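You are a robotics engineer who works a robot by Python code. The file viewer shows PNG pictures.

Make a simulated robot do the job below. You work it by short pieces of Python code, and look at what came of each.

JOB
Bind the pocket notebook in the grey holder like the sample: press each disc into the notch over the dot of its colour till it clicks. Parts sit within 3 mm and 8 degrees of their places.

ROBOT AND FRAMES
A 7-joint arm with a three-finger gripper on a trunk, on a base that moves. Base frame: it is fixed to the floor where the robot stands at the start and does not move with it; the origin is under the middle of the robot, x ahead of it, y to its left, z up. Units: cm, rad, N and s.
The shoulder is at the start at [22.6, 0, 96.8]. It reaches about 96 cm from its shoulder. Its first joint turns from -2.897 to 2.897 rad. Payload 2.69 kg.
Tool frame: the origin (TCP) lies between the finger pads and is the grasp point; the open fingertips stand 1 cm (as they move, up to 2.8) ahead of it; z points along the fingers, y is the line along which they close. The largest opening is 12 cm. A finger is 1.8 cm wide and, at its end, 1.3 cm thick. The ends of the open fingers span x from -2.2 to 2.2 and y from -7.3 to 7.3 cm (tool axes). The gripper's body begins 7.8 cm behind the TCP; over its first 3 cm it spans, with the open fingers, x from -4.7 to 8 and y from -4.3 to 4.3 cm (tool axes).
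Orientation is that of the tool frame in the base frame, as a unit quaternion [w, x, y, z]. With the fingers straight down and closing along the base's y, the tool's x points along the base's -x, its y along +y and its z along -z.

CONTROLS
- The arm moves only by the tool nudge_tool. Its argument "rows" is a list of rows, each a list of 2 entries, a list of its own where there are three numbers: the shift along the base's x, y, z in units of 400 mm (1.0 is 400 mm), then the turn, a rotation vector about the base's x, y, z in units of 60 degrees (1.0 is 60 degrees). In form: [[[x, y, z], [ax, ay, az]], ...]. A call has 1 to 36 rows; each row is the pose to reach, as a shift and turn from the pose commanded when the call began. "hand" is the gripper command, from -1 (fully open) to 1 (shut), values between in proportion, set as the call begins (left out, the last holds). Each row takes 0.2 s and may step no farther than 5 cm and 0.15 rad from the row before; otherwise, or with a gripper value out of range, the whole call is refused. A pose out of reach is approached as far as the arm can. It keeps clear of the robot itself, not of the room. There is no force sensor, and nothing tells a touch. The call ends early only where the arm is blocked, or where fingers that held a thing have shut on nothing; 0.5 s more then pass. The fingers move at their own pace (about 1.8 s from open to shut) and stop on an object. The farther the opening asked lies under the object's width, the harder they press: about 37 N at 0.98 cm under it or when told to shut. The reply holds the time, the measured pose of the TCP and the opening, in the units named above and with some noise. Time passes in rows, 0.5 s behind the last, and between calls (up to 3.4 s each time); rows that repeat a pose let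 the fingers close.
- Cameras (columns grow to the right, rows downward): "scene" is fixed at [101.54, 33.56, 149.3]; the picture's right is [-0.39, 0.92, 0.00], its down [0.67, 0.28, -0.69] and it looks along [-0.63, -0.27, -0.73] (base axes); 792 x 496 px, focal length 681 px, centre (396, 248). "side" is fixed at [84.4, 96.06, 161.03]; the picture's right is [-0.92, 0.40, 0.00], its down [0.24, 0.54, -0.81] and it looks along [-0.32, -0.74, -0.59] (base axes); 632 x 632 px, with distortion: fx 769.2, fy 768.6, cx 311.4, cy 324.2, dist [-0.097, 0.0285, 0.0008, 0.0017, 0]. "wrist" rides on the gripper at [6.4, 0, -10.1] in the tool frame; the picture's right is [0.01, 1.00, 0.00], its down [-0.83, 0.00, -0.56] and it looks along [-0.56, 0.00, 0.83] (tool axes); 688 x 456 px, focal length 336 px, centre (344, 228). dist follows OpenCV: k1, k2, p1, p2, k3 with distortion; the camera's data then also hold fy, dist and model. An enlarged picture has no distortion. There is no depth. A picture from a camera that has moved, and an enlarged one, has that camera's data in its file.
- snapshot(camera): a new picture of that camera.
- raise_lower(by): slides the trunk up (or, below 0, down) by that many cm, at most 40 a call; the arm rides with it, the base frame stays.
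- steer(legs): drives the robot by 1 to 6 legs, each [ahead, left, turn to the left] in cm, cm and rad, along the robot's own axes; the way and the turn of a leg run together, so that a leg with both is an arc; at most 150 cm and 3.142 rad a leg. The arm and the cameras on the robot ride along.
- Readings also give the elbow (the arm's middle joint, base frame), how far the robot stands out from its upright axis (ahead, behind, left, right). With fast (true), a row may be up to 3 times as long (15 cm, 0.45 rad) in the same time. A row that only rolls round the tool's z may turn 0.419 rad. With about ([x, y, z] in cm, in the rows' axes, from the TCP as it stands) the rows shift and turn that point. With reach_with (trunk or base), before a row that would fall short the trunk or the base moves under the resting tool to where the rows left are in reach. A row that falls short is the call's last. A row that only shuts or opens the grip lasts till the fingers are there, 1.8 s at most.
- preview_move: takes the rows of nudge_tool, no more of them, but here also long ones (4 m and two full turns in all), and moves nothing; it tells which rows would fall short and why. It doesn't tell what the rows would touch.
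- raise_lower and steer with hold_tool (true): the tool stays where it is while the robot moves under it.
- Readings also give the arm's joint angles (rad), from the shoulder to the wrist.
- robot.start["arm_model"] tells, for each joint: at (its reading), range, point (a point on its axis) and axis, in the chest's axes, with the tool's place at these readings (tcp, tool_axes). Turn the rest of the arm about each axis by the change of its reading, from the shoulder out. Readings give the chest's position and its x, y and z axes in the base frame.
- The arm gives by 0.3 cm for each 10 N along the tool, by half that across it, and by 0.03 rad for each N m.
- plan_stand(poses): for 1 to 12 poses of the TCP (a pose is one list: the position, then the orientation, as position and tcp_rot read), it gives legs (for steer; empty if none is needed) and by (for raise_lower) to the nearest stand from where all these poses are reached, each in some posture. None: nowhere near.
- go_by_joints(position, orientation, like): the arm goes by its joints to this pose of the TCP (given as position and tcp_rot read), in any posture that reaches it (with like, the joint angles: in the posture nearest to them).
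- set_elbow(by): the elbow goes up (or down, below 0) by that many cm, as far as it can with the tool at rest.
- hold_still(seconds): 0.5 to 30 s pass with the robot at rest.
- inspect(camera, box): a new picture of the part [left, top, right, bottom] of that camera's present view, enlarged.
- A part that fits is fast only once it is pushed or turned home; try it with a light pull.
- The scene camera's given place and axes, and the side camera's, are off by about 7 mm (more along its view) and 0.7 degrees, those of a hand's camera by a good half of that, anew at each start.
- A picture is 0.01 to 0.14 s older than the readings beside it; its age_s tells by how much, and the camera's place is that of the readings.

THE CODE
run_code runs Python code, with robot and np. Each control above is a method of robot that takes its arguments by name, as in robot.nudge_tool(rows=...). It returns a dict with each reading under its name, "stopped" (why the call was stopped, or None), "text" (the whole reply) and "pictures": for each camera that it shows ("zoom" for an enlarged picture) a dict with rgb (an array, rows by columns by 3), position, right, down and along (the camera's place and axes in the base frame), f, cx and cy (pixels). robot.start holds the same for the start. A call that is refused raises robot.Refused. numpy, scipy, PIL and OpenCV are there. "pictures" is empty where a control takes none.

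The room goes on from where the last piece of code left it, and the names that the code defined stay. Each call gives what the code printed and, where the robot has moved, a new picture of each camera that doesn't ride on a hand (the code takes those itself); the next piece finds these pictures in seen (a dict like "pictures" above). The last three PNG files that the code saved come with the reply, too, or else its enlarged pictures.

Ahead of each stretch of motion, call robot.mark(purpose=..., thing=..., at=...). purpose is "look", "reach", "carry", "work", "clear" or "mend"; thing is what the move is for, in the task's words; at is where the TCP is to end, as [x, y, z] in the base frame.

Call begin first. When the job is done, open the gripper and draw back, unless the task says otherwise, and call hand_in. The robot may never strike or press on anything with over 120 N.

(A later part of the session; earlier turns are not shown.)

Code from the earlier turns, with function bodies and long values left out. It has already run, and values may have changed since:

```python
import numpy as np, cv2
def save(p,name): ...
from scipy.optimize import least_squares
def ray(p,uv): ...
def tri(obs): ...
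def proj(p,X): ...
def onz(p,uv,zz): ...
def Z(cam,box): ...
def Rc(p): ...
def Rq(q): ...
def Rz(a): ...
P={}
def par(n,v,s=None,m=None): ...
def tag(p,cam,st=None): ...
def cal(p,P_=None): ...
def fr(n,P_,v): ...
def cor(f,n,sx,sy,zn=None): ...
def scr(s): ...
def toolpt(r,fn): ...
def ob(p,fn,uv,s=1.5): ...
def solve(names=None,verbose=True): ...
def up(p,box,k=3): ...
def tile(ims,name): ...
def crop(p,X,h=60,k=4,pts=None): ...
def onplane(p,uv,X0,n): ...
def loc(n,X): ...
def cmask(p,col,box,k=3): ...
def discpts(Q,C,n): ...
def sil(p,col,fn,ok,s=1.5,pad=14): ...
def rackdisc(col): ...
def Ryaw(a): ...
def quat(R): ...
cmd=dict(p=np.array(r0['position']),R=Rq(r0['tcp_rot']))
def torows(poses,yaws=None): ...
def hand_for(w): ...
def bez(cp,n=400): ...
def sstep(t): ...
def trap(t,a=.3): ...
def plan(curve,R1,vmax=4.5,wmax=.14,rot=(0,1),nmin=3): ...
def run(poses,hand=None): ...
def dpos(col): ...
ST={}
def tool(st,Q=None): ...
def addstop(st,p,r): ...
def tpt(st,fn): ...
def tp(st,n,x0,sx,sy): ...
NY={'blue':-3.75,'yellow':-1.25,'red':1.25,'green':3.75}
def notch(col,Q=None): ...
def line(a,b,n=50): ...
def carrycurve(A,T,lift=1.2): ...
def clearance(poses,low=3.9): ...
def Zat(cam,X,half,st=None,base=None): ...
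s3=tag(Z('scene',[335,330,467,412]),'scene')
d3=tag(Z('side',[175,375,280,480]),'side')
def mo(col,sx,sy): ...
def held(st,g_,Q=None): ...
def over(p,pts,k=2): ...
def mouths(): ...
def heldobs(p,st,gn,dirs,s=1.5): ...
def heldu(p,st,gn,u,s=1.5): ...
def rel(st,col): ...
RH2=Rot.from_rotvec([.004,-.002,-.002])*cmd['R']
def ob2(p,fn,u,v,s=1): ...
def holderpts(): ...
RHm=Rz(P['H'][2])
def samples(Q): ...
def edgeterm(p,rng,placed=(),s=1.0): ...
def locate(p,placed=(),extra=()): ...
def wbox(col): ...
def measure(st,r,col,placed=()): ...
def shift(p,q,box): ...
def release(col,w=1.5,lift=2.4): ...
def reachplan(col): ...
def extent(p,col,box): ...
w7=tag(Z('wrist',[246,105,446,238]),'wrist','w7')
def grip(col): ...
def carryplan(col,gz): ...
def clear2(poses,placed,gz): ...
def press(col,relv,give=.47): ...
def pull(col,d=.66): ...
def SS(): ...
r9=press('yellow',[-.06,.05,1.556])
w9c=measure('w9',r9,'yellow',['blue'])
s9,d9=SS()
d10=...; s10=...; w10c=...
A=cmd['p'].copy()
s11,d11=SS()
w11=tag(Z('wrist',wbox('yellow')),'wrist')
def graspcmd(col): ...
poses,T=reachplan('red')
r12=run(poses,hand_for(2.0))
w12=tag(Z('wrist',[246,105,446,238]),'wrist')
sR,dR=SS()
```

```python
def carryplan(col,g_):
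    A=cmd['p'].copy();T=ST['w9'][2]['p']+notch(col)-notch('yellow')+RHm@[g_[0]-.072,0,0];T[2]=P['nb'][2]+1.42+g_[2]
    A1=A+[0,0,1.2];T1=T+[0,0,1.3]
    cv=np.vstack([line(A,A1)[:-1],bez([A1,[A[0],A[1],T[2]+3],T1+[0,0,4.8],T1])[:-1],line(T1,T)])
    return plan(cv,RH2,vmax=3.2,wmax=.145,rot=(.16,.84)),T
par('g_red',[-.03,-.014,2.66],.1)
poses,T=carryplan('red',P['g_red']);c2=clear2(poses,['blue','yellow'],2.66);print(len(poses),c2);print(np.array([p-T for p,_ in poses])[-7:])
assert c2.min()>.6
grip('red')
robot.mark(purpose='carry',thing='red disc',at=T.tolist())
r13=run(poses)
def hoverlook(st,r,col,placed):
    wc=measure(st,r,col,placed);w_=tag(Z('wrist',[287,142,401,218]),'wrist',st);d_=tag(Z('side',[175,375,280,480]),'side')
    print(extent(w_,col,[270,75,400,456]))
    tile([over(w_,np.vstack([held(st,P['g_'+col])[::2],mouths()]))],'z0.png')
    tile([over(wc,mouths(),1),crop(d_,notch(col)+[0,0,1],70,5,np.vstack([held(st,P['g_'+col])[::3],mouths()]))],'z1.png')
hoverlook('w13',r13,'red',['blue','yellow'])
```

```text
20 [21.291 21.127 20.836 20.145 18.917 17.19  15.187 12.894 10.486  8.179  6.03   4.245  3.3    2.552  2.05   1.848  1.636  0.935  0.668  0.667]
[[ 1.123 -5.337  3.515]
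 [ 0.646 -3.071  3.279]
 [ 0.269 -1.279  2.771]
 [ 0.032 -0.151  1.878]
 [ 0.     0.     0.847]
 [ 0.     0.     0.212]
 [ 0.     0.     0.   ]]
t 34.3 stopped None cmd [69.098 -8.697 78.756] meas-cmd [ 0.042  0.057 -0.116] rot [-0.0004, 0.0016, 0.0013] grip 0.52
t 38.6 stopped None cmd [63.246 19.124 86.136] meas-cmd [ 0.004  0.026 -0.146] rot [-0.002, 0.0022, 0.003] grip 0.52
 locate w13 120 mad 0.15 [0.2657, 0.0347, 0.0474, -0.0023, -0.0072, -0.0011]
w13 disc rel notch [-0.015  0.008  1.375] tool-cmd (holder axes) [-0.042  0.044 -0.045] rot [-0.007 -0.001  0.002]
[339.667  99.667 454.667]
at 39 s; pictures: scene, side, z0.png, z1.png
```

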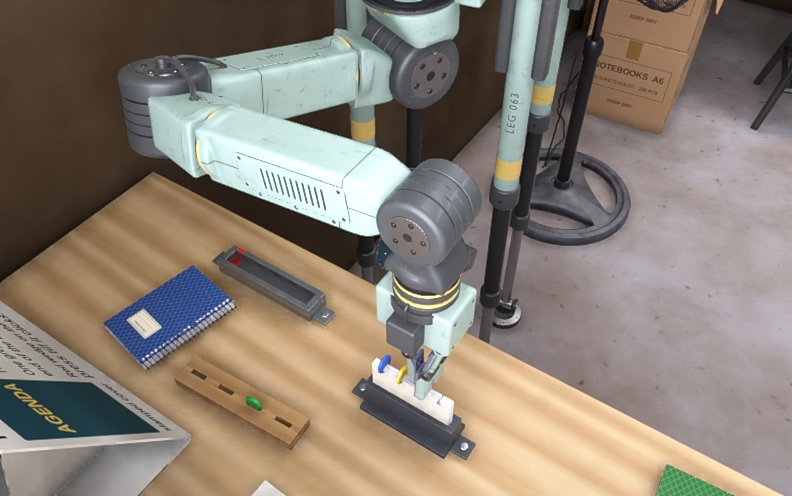

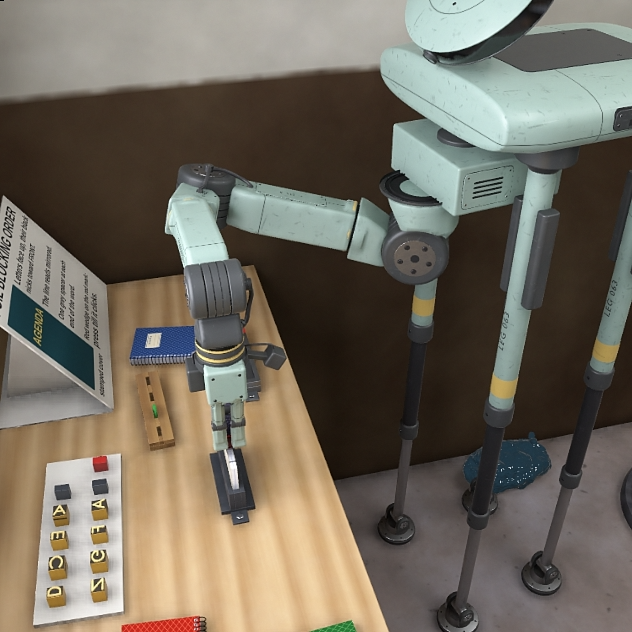

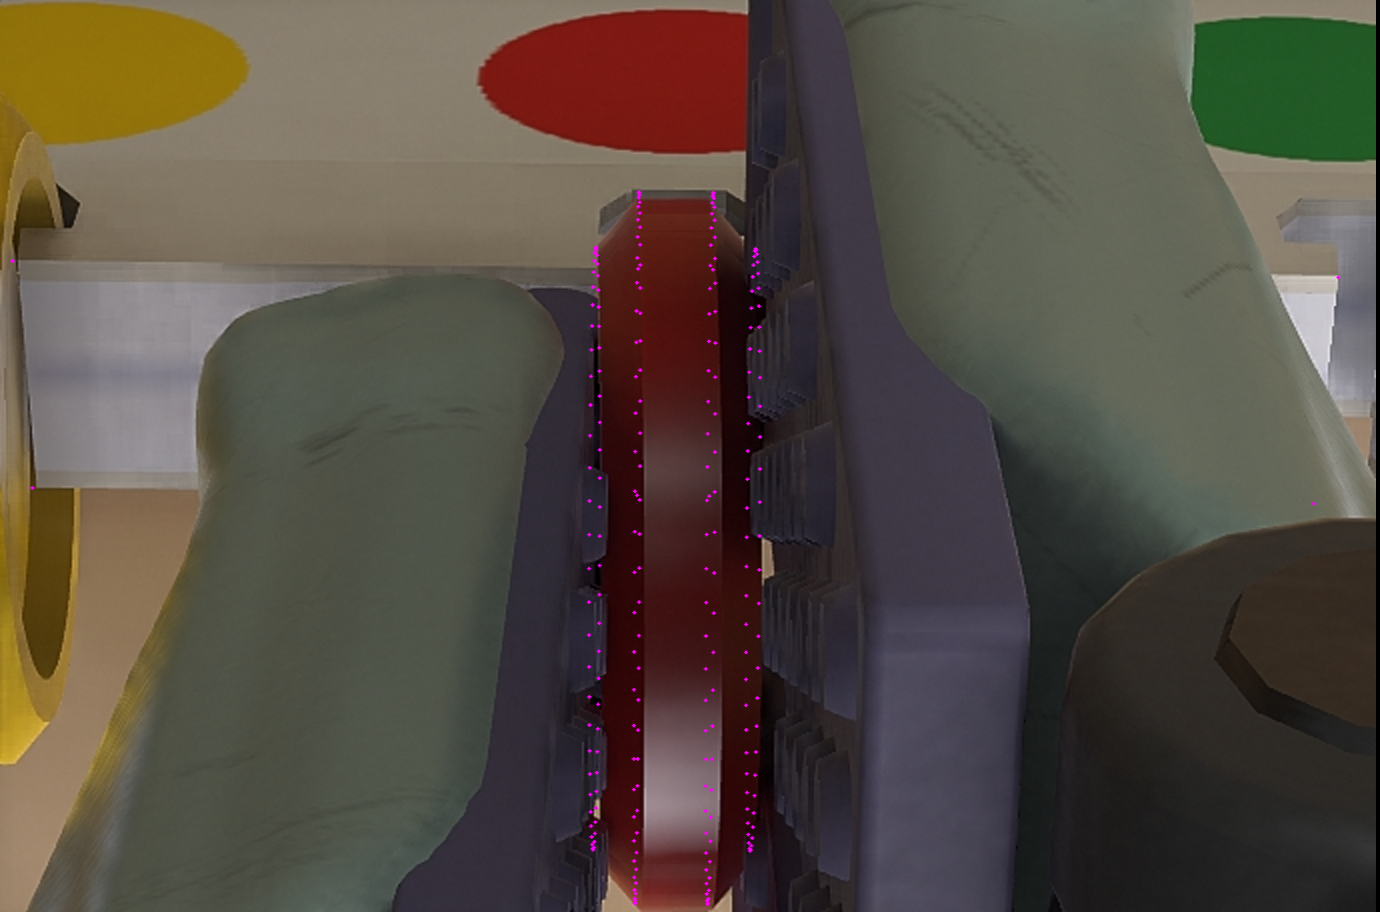

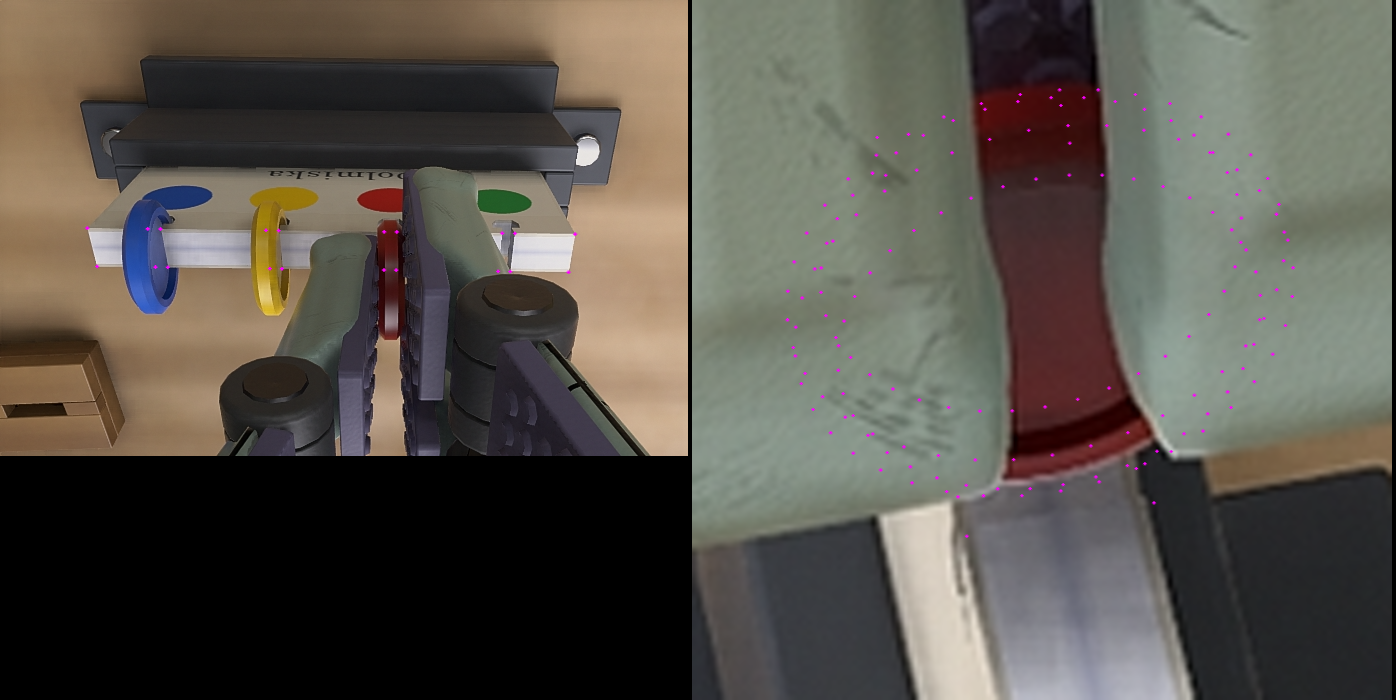

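```python
P['g_red']=np.array([-.04,0,2.62])
r14=press('red',[0,.01,1.415]);w14c=measure('w14',r14,'red',['blue','yellow']);s14,d14=SS()
if rel('w14','red')[2]<.52:
    give=tool('w14')[0][2]-cmd['p'][2]
    r15=pull('red',give+.2);s15,d15=SS();w15=tag(Z('wrist',wbox('red')),'wrist')
    print('nb',shift(s14,s15,[620,390,740,480]),shift(s14,s15,[210,160,300,280]),shift(d14,d15,[310,520,400,600]),'finger',shift(s14,s15,[450,260,560,430]),shift(d14,d15,[225,290,425,460]))
    tile([s15['rgb'],d15['rgb']],'z0.png');tile([w14c['rgb'],w15['rgb']],'z1.png')
```

```text
t 40.1 stopped None cmd [63.245 19.114 84.651] meas-cmd [-0.045 -0.014  0.539] rot [-0.0002, 0.0, 0.003] grip 0.52
 locate w14 116 mad 0.17 [0.209, 0.0062, -0.1277, -0.0059, -0.0074, -0.0023]
w14 disc rel notch [-0.009  0.029  0.481] tool-cmd (holder axes) [-0.057  0.056  0.506] rot [-0.006 -0.005  0.002]
t 41.0 stopped None cmd [63.245 19.114 85.357] meas-cmd [-0.015 -0.054 -0.027] rot [0.0002, 0.004, 0.003] grip 0.52
nb [-2.688 -5.48 ] [-3.028 -2.416] [-1.681 -7.156] finger [-3.949 -4.218] [-2.295 -6.218]
at 41 s; pictures: scene, side, z0.png, z1.png
```

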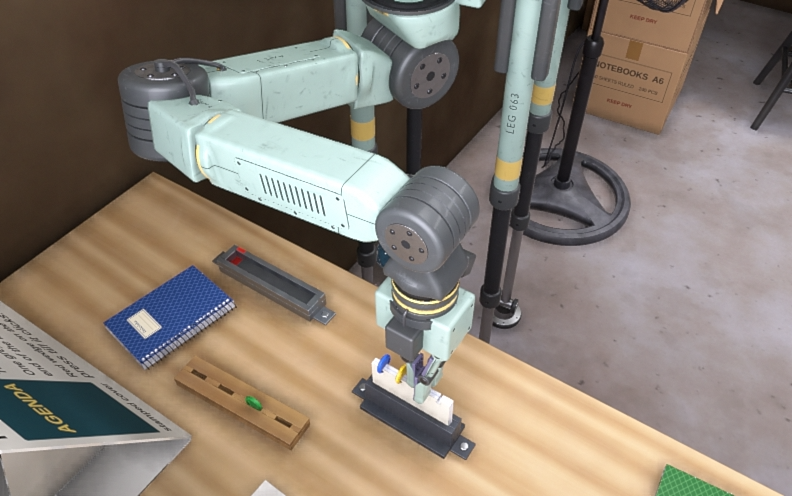

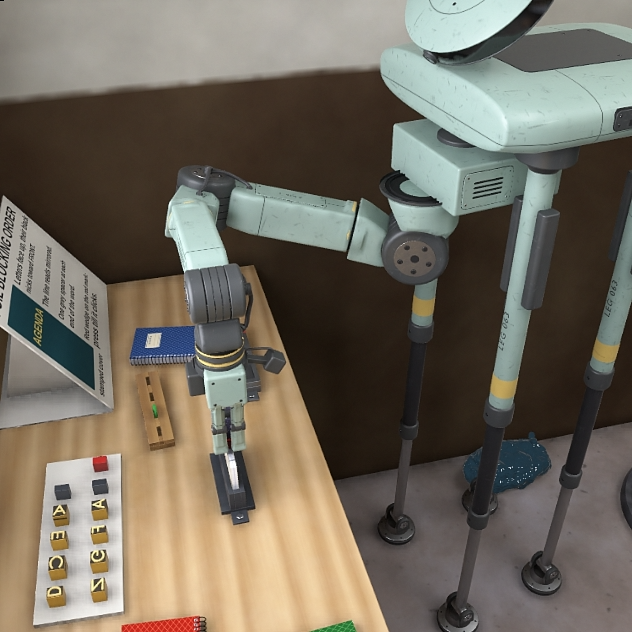

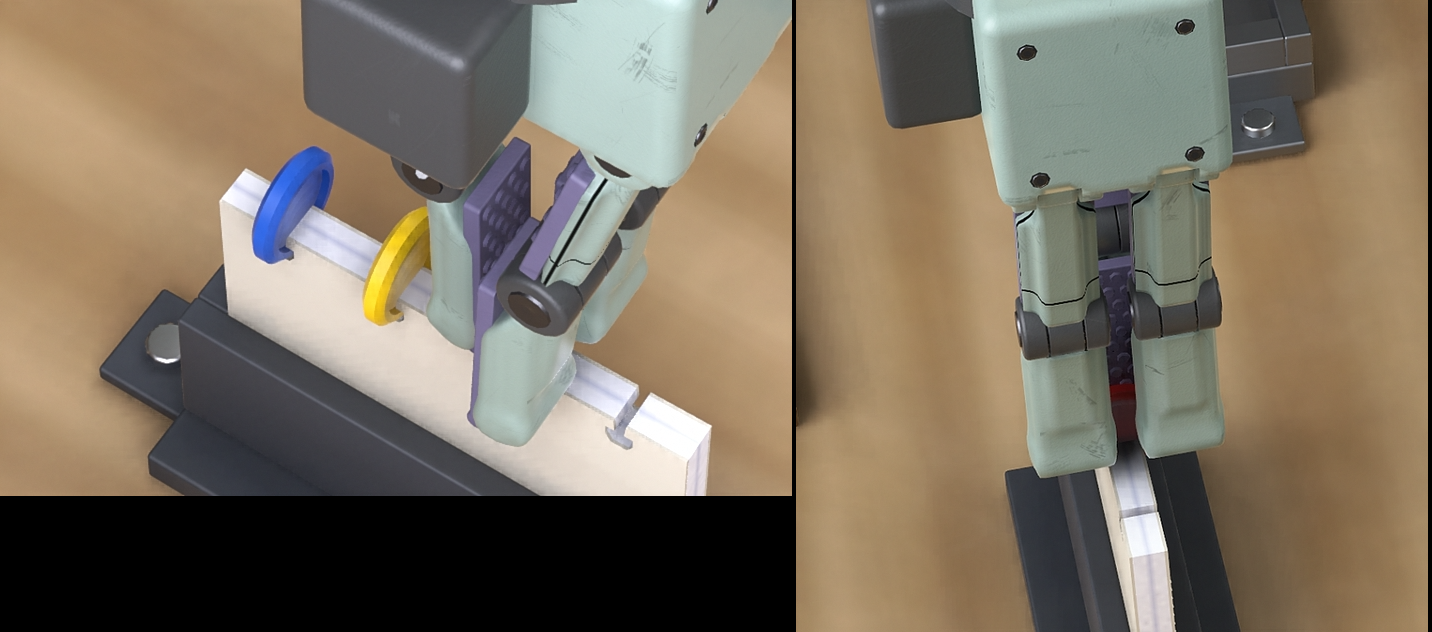

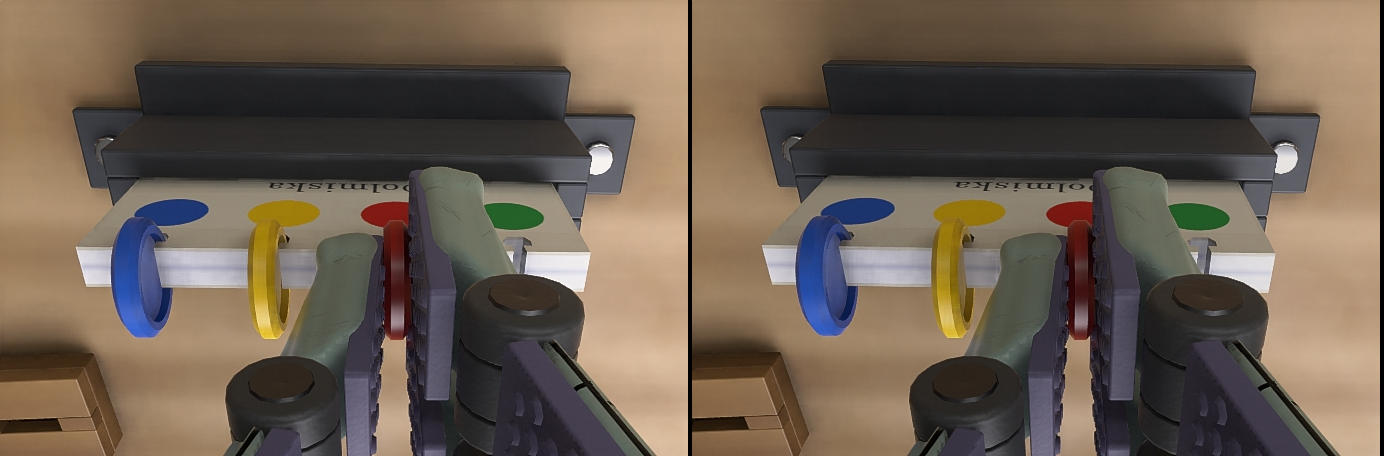

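```python
robot.mark(purpose='work',thing='red disc',at=(cmd['p']-[0,0,.2]).tolist())
run([(cmd['p']-[0,0,.2],cmd['R'])])
release('red',1.25)
poses,T=reachplan('green');print(len(poses),clearance(poses,2.85));print(np.array([p-T for p,_ in poses])[-6:])
assert clearance(poses,2.85).min()>2.3
robot.mark(purpose='reach',thing='green disc',at=T.tolist())
r16=run(poses,hand_for(2.0))
w16=tag(Z('wrist',[246,105,446,238]),'wrist')
print(extent(w16,'green',[270,130,400,430]))
tile([w7['rgb'],w16['rgb']],'z1.png')
sR,dR=SS();tile([sR['rgb'],dR['rgb']],'z0.png');print('nb',shift(s3,sR,[600,370,740,480]),shift(d3,dR,[310,500,400,600]))
```

```text
t 41.6 stopped None cmd [63.245 19.114 85.157] meas-cmd [-0.085 -0.034  0.183] rot [0.0002, 0.004, 0.003] grip 0.52
t 43.1 stopped None cmd [63.245 19.114 87.557] meas-cmd [0.135 0.026 0.083] rot [-0.002, 0.0022, 0.003] grip 1.19
17 [ 2.707  2.853  3.031  3.175  3.242  3.234  3.696  4.697  5.998  7.455  8.974 10.396 11.206 11.386 11.386 11.386 11.386]
[[-0.357  0.996  5.031]
 [-0.064  0.178  3.356]
 [ 0.     0.     1.898]
 [ 0.     0.     0.844]
 [ 0.     0.     0.211]
 [ 0.     0.     0.   ]]
t 46.7 stopped None cmd [70.077  0.053 78.756] meas-cmd [-0.007  0.067  0.064] rot [-0.0046, 0.0032, -0.0002] grip 2.01
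[328.    188.667 384.667]
nb [-1.972 -0.898] [-0.441 -1.263]
at 47 s; pictures: scene, side, z1.png, z0.png
```

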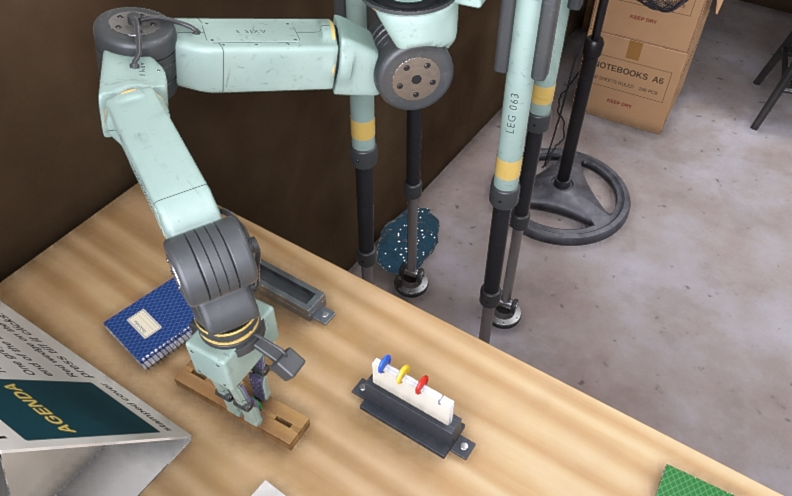

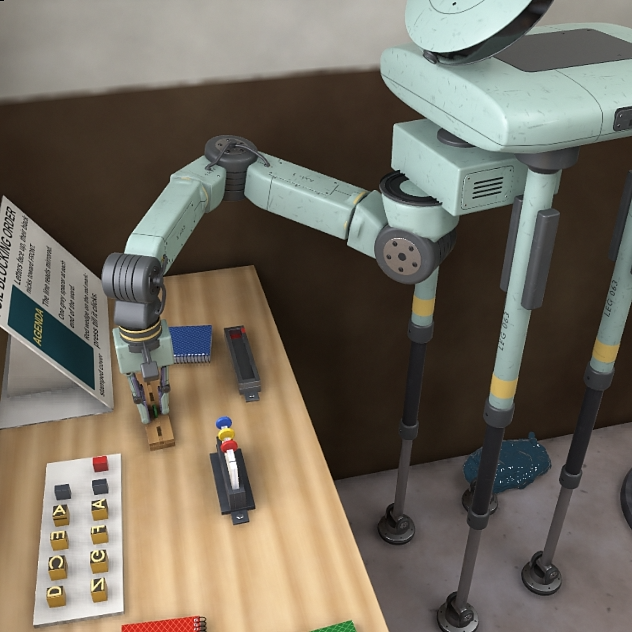

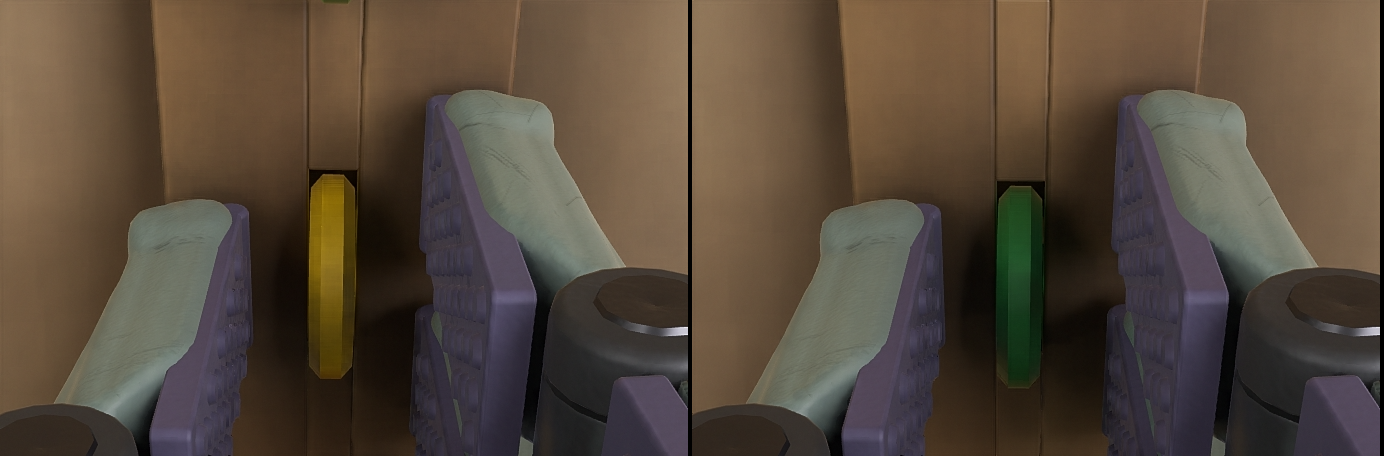

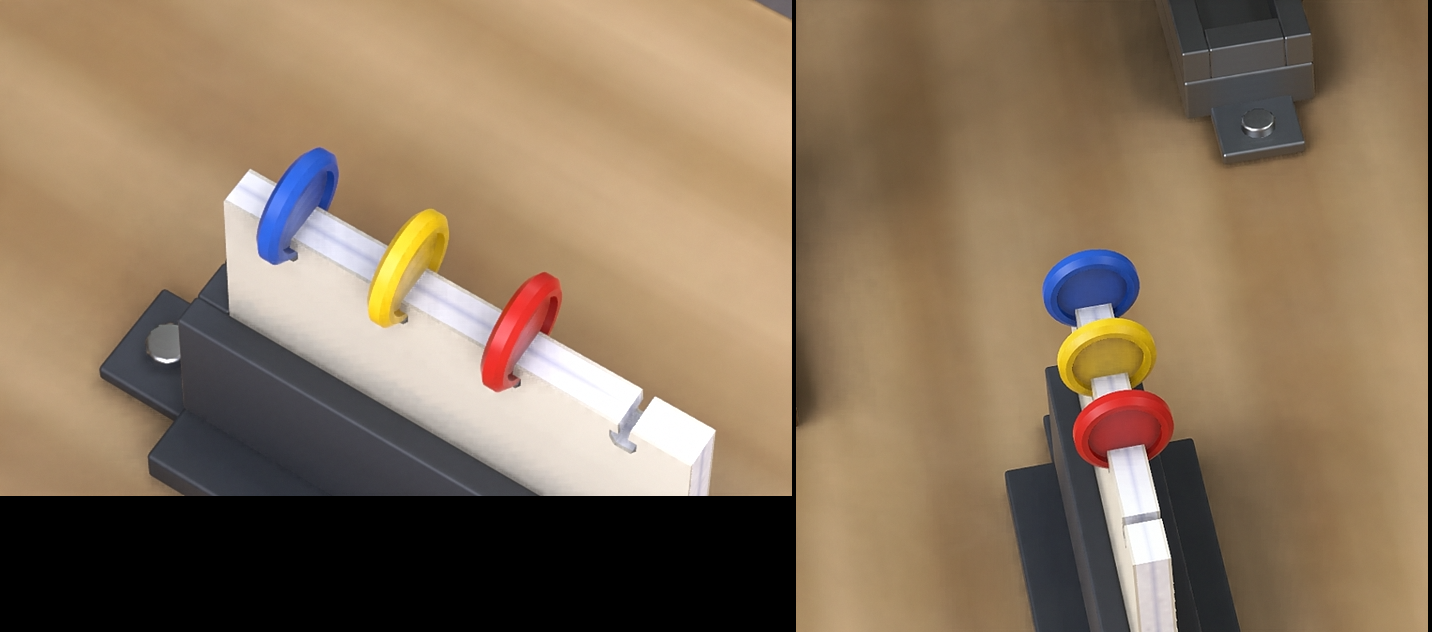

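```python
par('g_green',[-.1,0,2.68],.1)
poses,T=carryplan('green',P['g_green']);c2=clear2(poses,['blue','yellow','red'],2.68);print(len(poses),c2)
assert c2.min()>.6
grip('green')
robot.mark(purpose='carry',thing='green disc',at=T.tolist())
r17=run(poses)
hoverlook('w17',r17,'green',['blue','yellow','red'])
```

```text
20 [13.794 13.58  13.247 12.664 11.705 10.355  8.808  7.275  5.779  4.403  3.427  3.058  2.936  2.666  1.974  2.113  1.478  0.86   0.668  0.668]
t 48.0 stopped None cmd [70.077  0.053 78.756] meas-cmd [-0.007  0.067  0.024] rot [-0.0046, 0.0032, -0.0002] grip 0.52
t 52.4 stopped None cmd [63.614 21.637 86.156] meas-cmd [-0.044  0.043 -0.066] rot [0.0038, -0.0003, 0.003] grip 0.52
 locate w17 106 mad 0.14 [0.2966, -0.0238, 0.1294, -0.0028, -0.0053, -0.0013]
w17 disc rel notch [0.088 0.078 1.359] tool-cmd (holder axes) [ 0.066  0.093 -0.061] rot [-0.004  0.001  0.003]
[340.    111.667 456.   ]
at 52 s; pictures: scene, side, z0.png, z1.png
```

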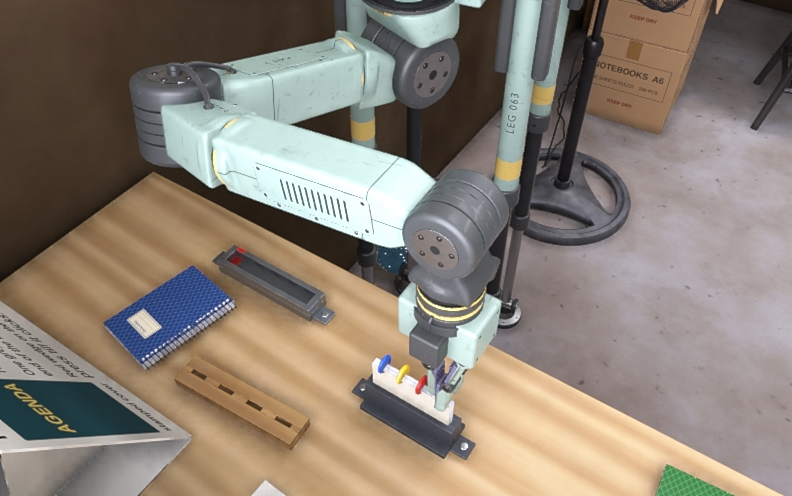

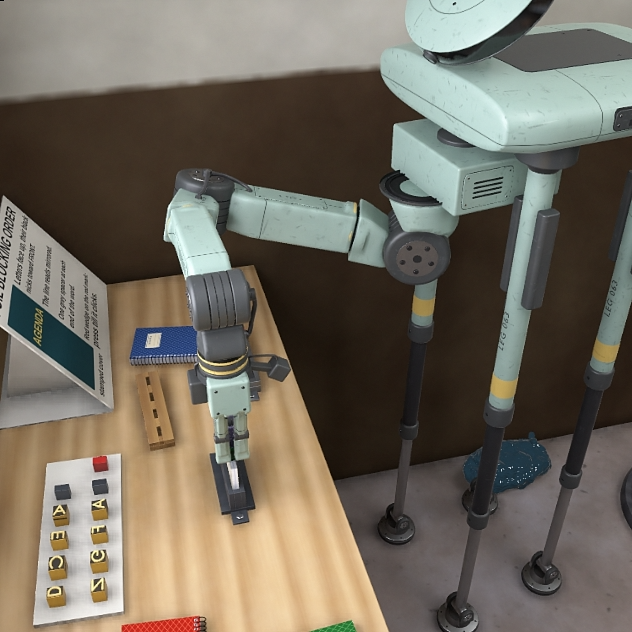

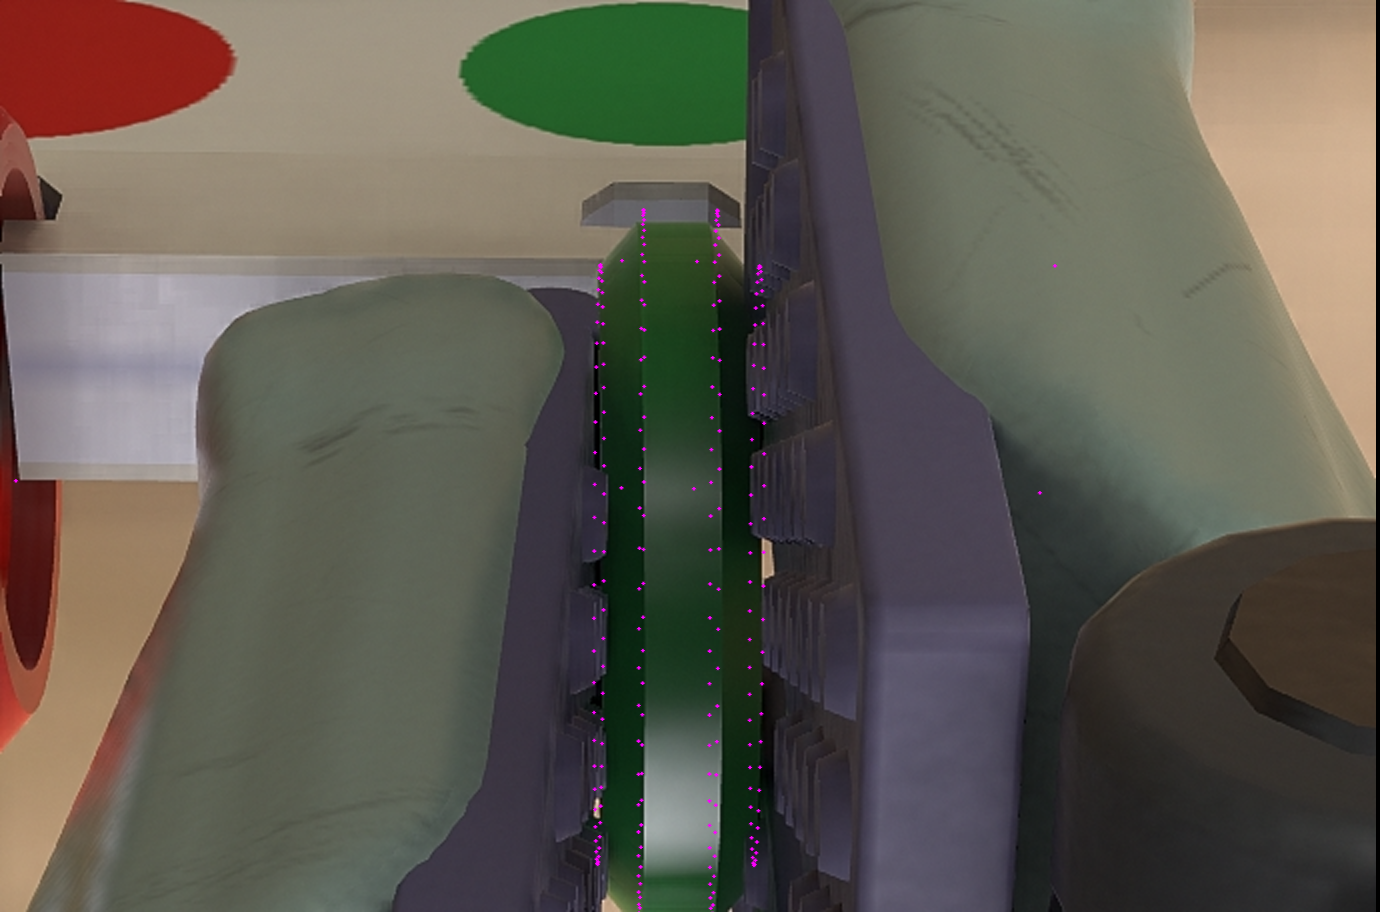

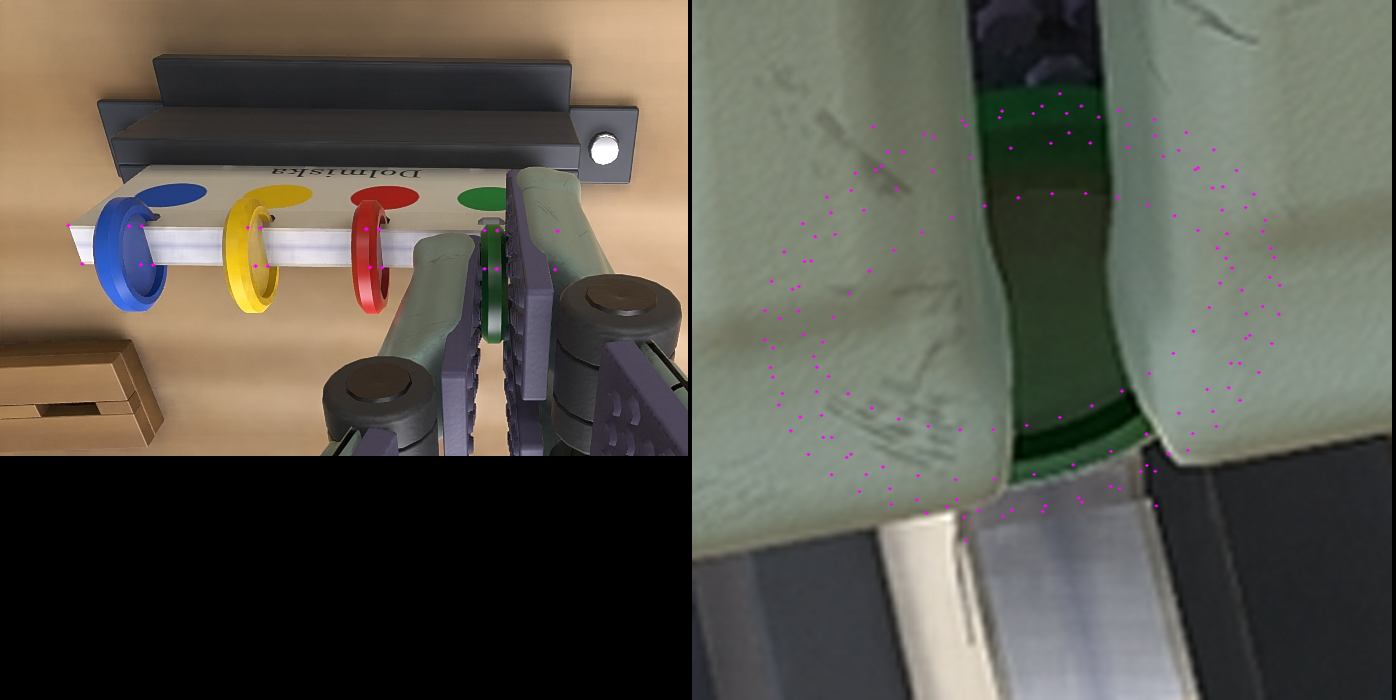

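```python
P['g_green']=np.array([-.1,0,2.57])
r18=press('green',[.08,.06,1.47]);w18c=measure('w18',r18,'green',['blue','yellow','red']);s18,d18=SS()
if rel('w18','green')[2]<.55:
    give=tool('w18')[0][2]-cmd['p'][2]
    r19=pull('green',give+.2);s19,d19=SS();w19=tag(Z('wrist',wbox('green')),'wrist')
    tile([s19['rgb'],d19['rgb']],'z0.png');tile([w18c['rgb'],w19['rgb']],'z1.png')
    print('nb',shift(s18,s19,[470,330,535,400]),shift(s18,s19,[355,260,420,335]),shift(s18,s19,[210,160,300,280]),'finger',shift(s18,s19,[570,325,680,480]),shift(d18,d19,[240,360,440,530]))
```

```text
t 54.1 stopped None cmd [63.525 21.591 84.616] meas-cmd [-0.005 -0.061  0.504] rot [0.0015, -0.0041, 0.0052] grip 0.52
 locate w18 106 mad 0.13 [0.1783, 0.0537, -0.0362, 0.0065, -0.007, -0.0018]
w18 disc rel notch [-0.022  0.023  0.487] tool-cmd (holder axes) [0.046 0.092 0.497] rot [-0.001  0.004  0.002]
t 55.2 stopped None cmd [63.525 21.591 85.314] meas-cmd [-0.035  0.069 -0.104] rot [0.002, 0.0018, 0.003] grip 0.52
nb [-4.566 -1.019] [-4.591 -0.486] [-3.792  0.087] finger [-5.009 -0.68 ] [-4.609 -4.547]
at 55 s; pictures: scene, side, z0.png, z1.png
```

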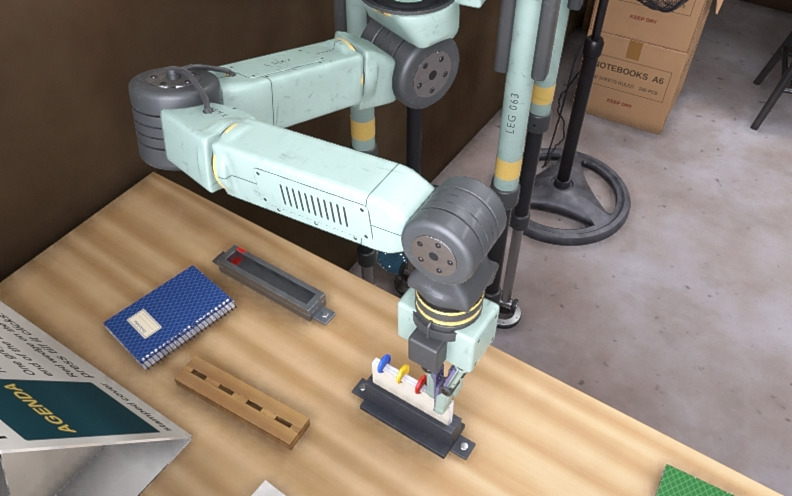

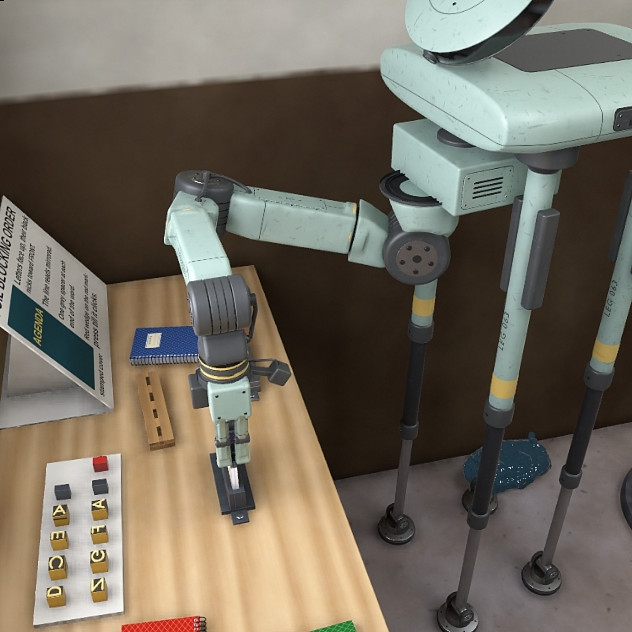

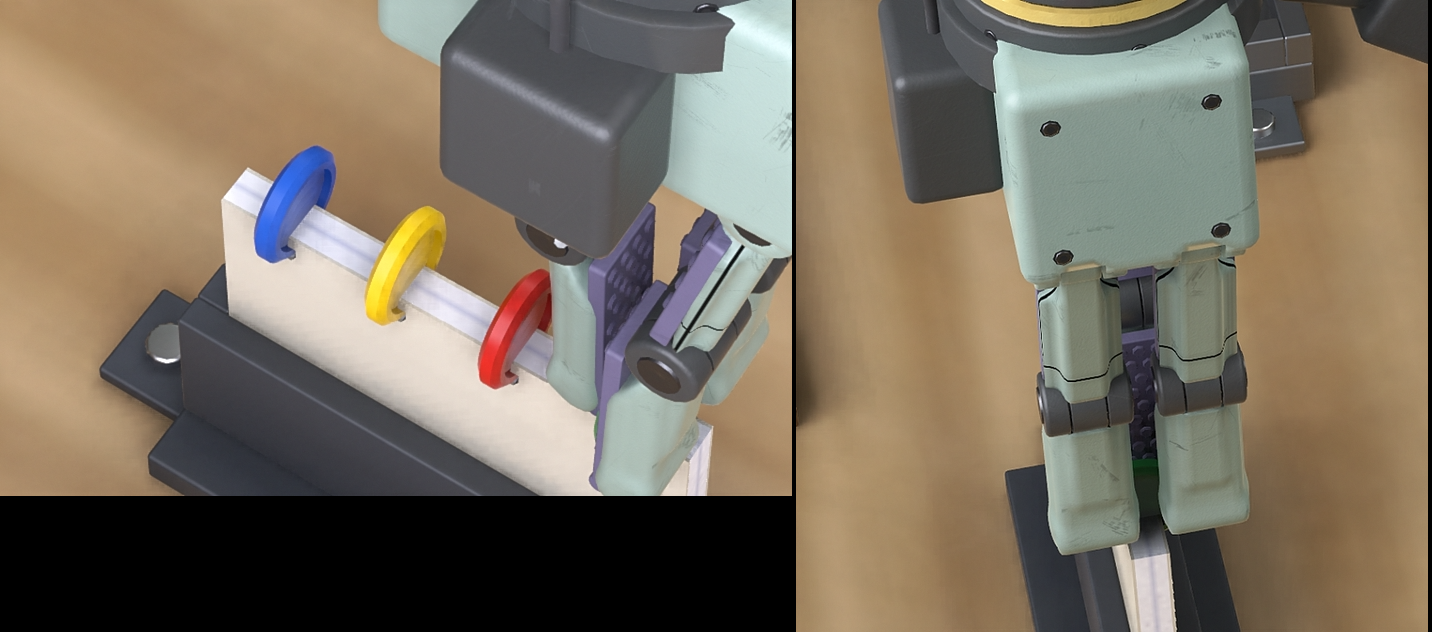

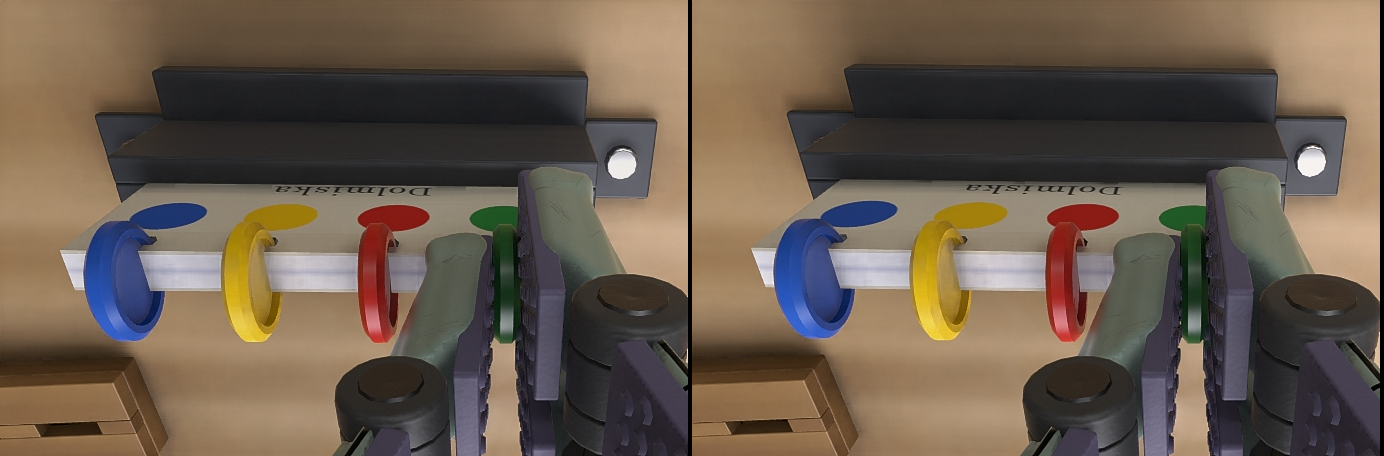

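```python
robot.mark(purpose='work',thing='green disc',at=(cmd['p']-[0,0,.22]).tolist())
run([(cmd['p']-[0,0,.22],cmd['R'])])
release('green',1.25,2.8)
A=cmd['p'].copy();T=A+[-10,1,13]
robot.mark(purpose='clear',thing='pocket notebook',at=T.tolist())
r20=run(plan(bez([A,A+[0,0,7],T]),cmd['R'],vmax=3),-1.0)
sF=tag(Z('scene',[350,345,482,427]),'scene');dF=tag(Z('side',[178,400,283,505]),'side')
wF=Zat('wrist',fr('H',P,[0,0,81]),85)
tile([sF['rgb'],dF['rgb']],'z0.png');save(wF,'z1.png')
sR,dR=SS();print('nb shift px',shift(s3,sR,[690,420,740,490]))
for col in NY:
    n='f_'+col;par(n,[0,0,.45,0,0])
    fn=lambda Q,n=n,col=col:discpts(Q,notch(col)+RHm@Q[n][:3],RHm@np.array([Q[n][3],1,Q[n][4]])/np.linalg.norm([Q[n][3],1,Q[n][4]]))
    es=[sil(sF,col,fn,lambda X:X[2]>P['nb'][2]+.1 or loc('H',X)[0]>.7),sil(dF,col,fn,lambda X:X[2]>P['nb'][2]-.1)]
    def res(x): Q={**P,n:x};return np.concatenate([e(Q,cal) for e in es])
    s=least_squares(res,P[n],loss='soft_l1');print(col,'offset cm',s.x[:3],'yaw, tilt deg',np.degrees(s.x[3:]),'rms',np.sqrt(np.mean(s.fun**2)).round(2))
```

```text
t 55.6 stopped None cmd [63.525 21.591 85.094] meas-cmd [0.015 0.019 0.096] rot [-0.0023, -0.0018, 0.001] grip 0.52
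t 57.3 stopped None cmd [63.525 21.591 87.894] meas-cmd [ 0.015 -0.111 -0.014] rot [-0.0023, -0.0018, 0.001] grip 1.19
t 59.4 stopped None cmd [ 53.525  22.591 100.894] meas-cmd [-0.035  0.119  0.016] rot [-0.0022, 0.0002, 0.001] grip 11.99
nb shift px [-2.932  0.026]
blue offset cm [ 0.038 -0.074  0.47 ] yaw, tilt deg [-0.963 -2.471] rms 0.31
yellow offset cm [ 0.027 -0.076  0.467] yaw, tilt deg [-1.639 -3.303] rms 0.52
red offset cm [ 0.034 -0.066  0.49 ] yaw, tilt deg [-0.797 -2.664] rms 0.39
green offset cm [ 0.034 -0.067  0.491] yaw, tilt deg [-0.706 -2.192] rms 0.55
at 59 s; pictures: scene, side, z0.png, z1.png
```

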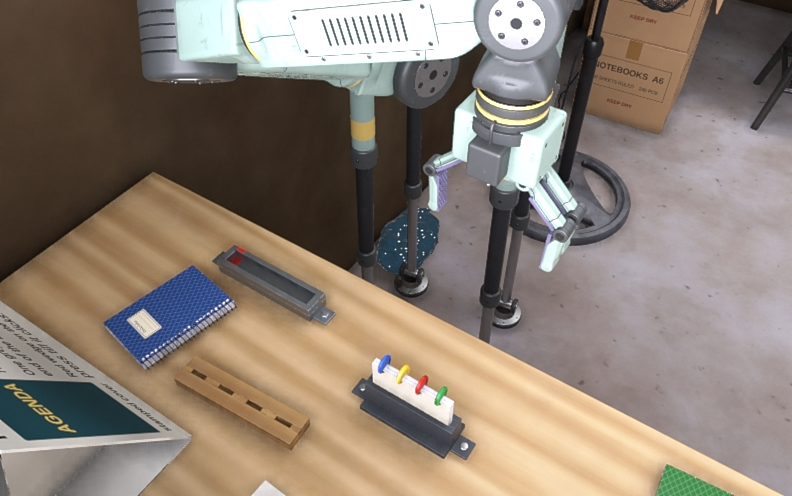

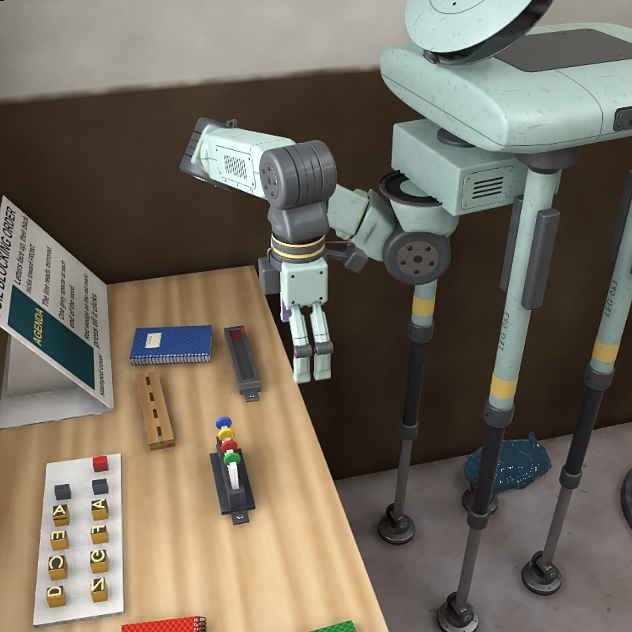

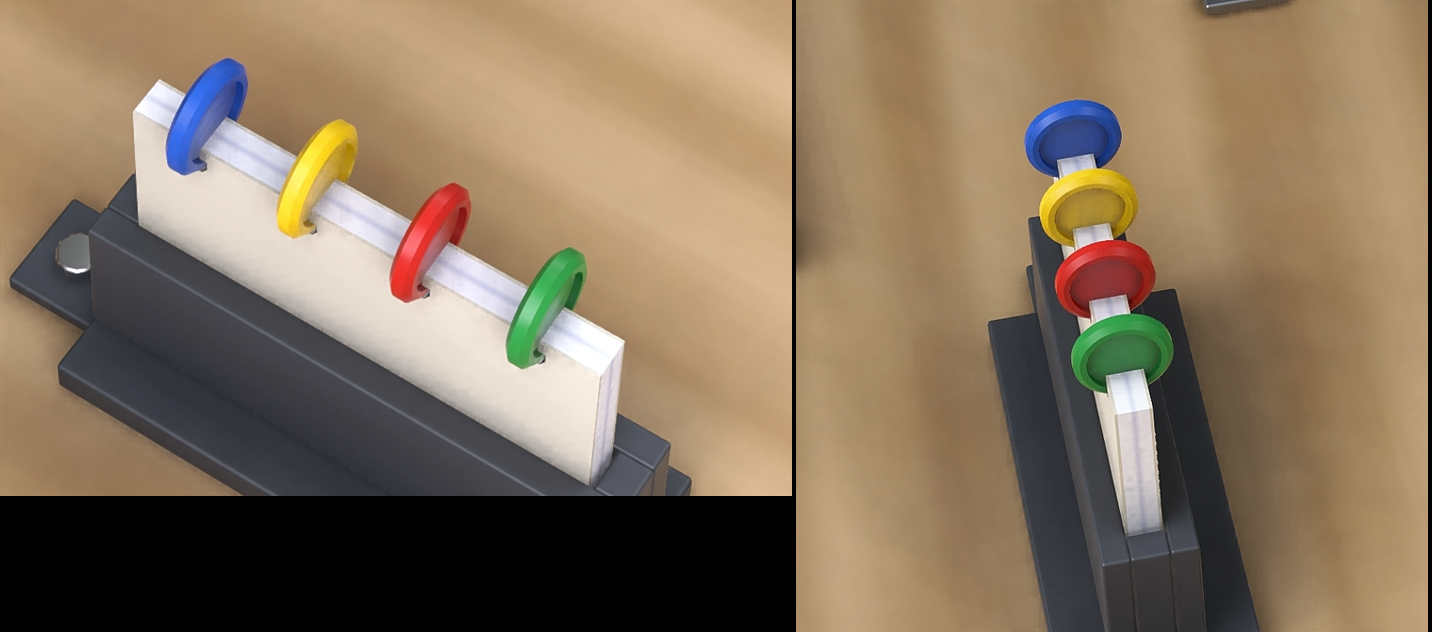

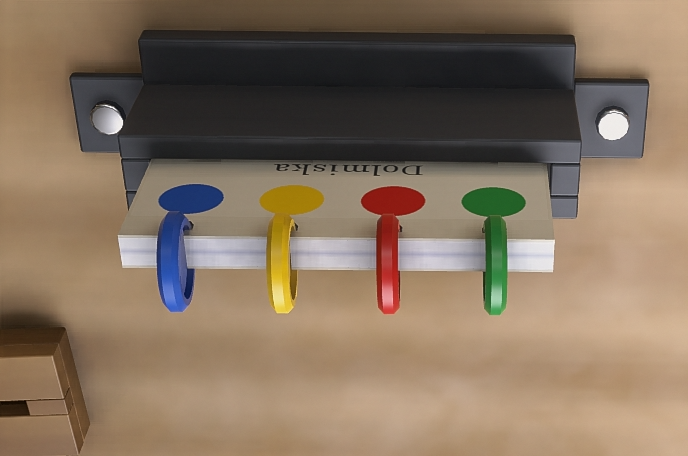

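Request:
hand_in()

```text
Handed in.
```

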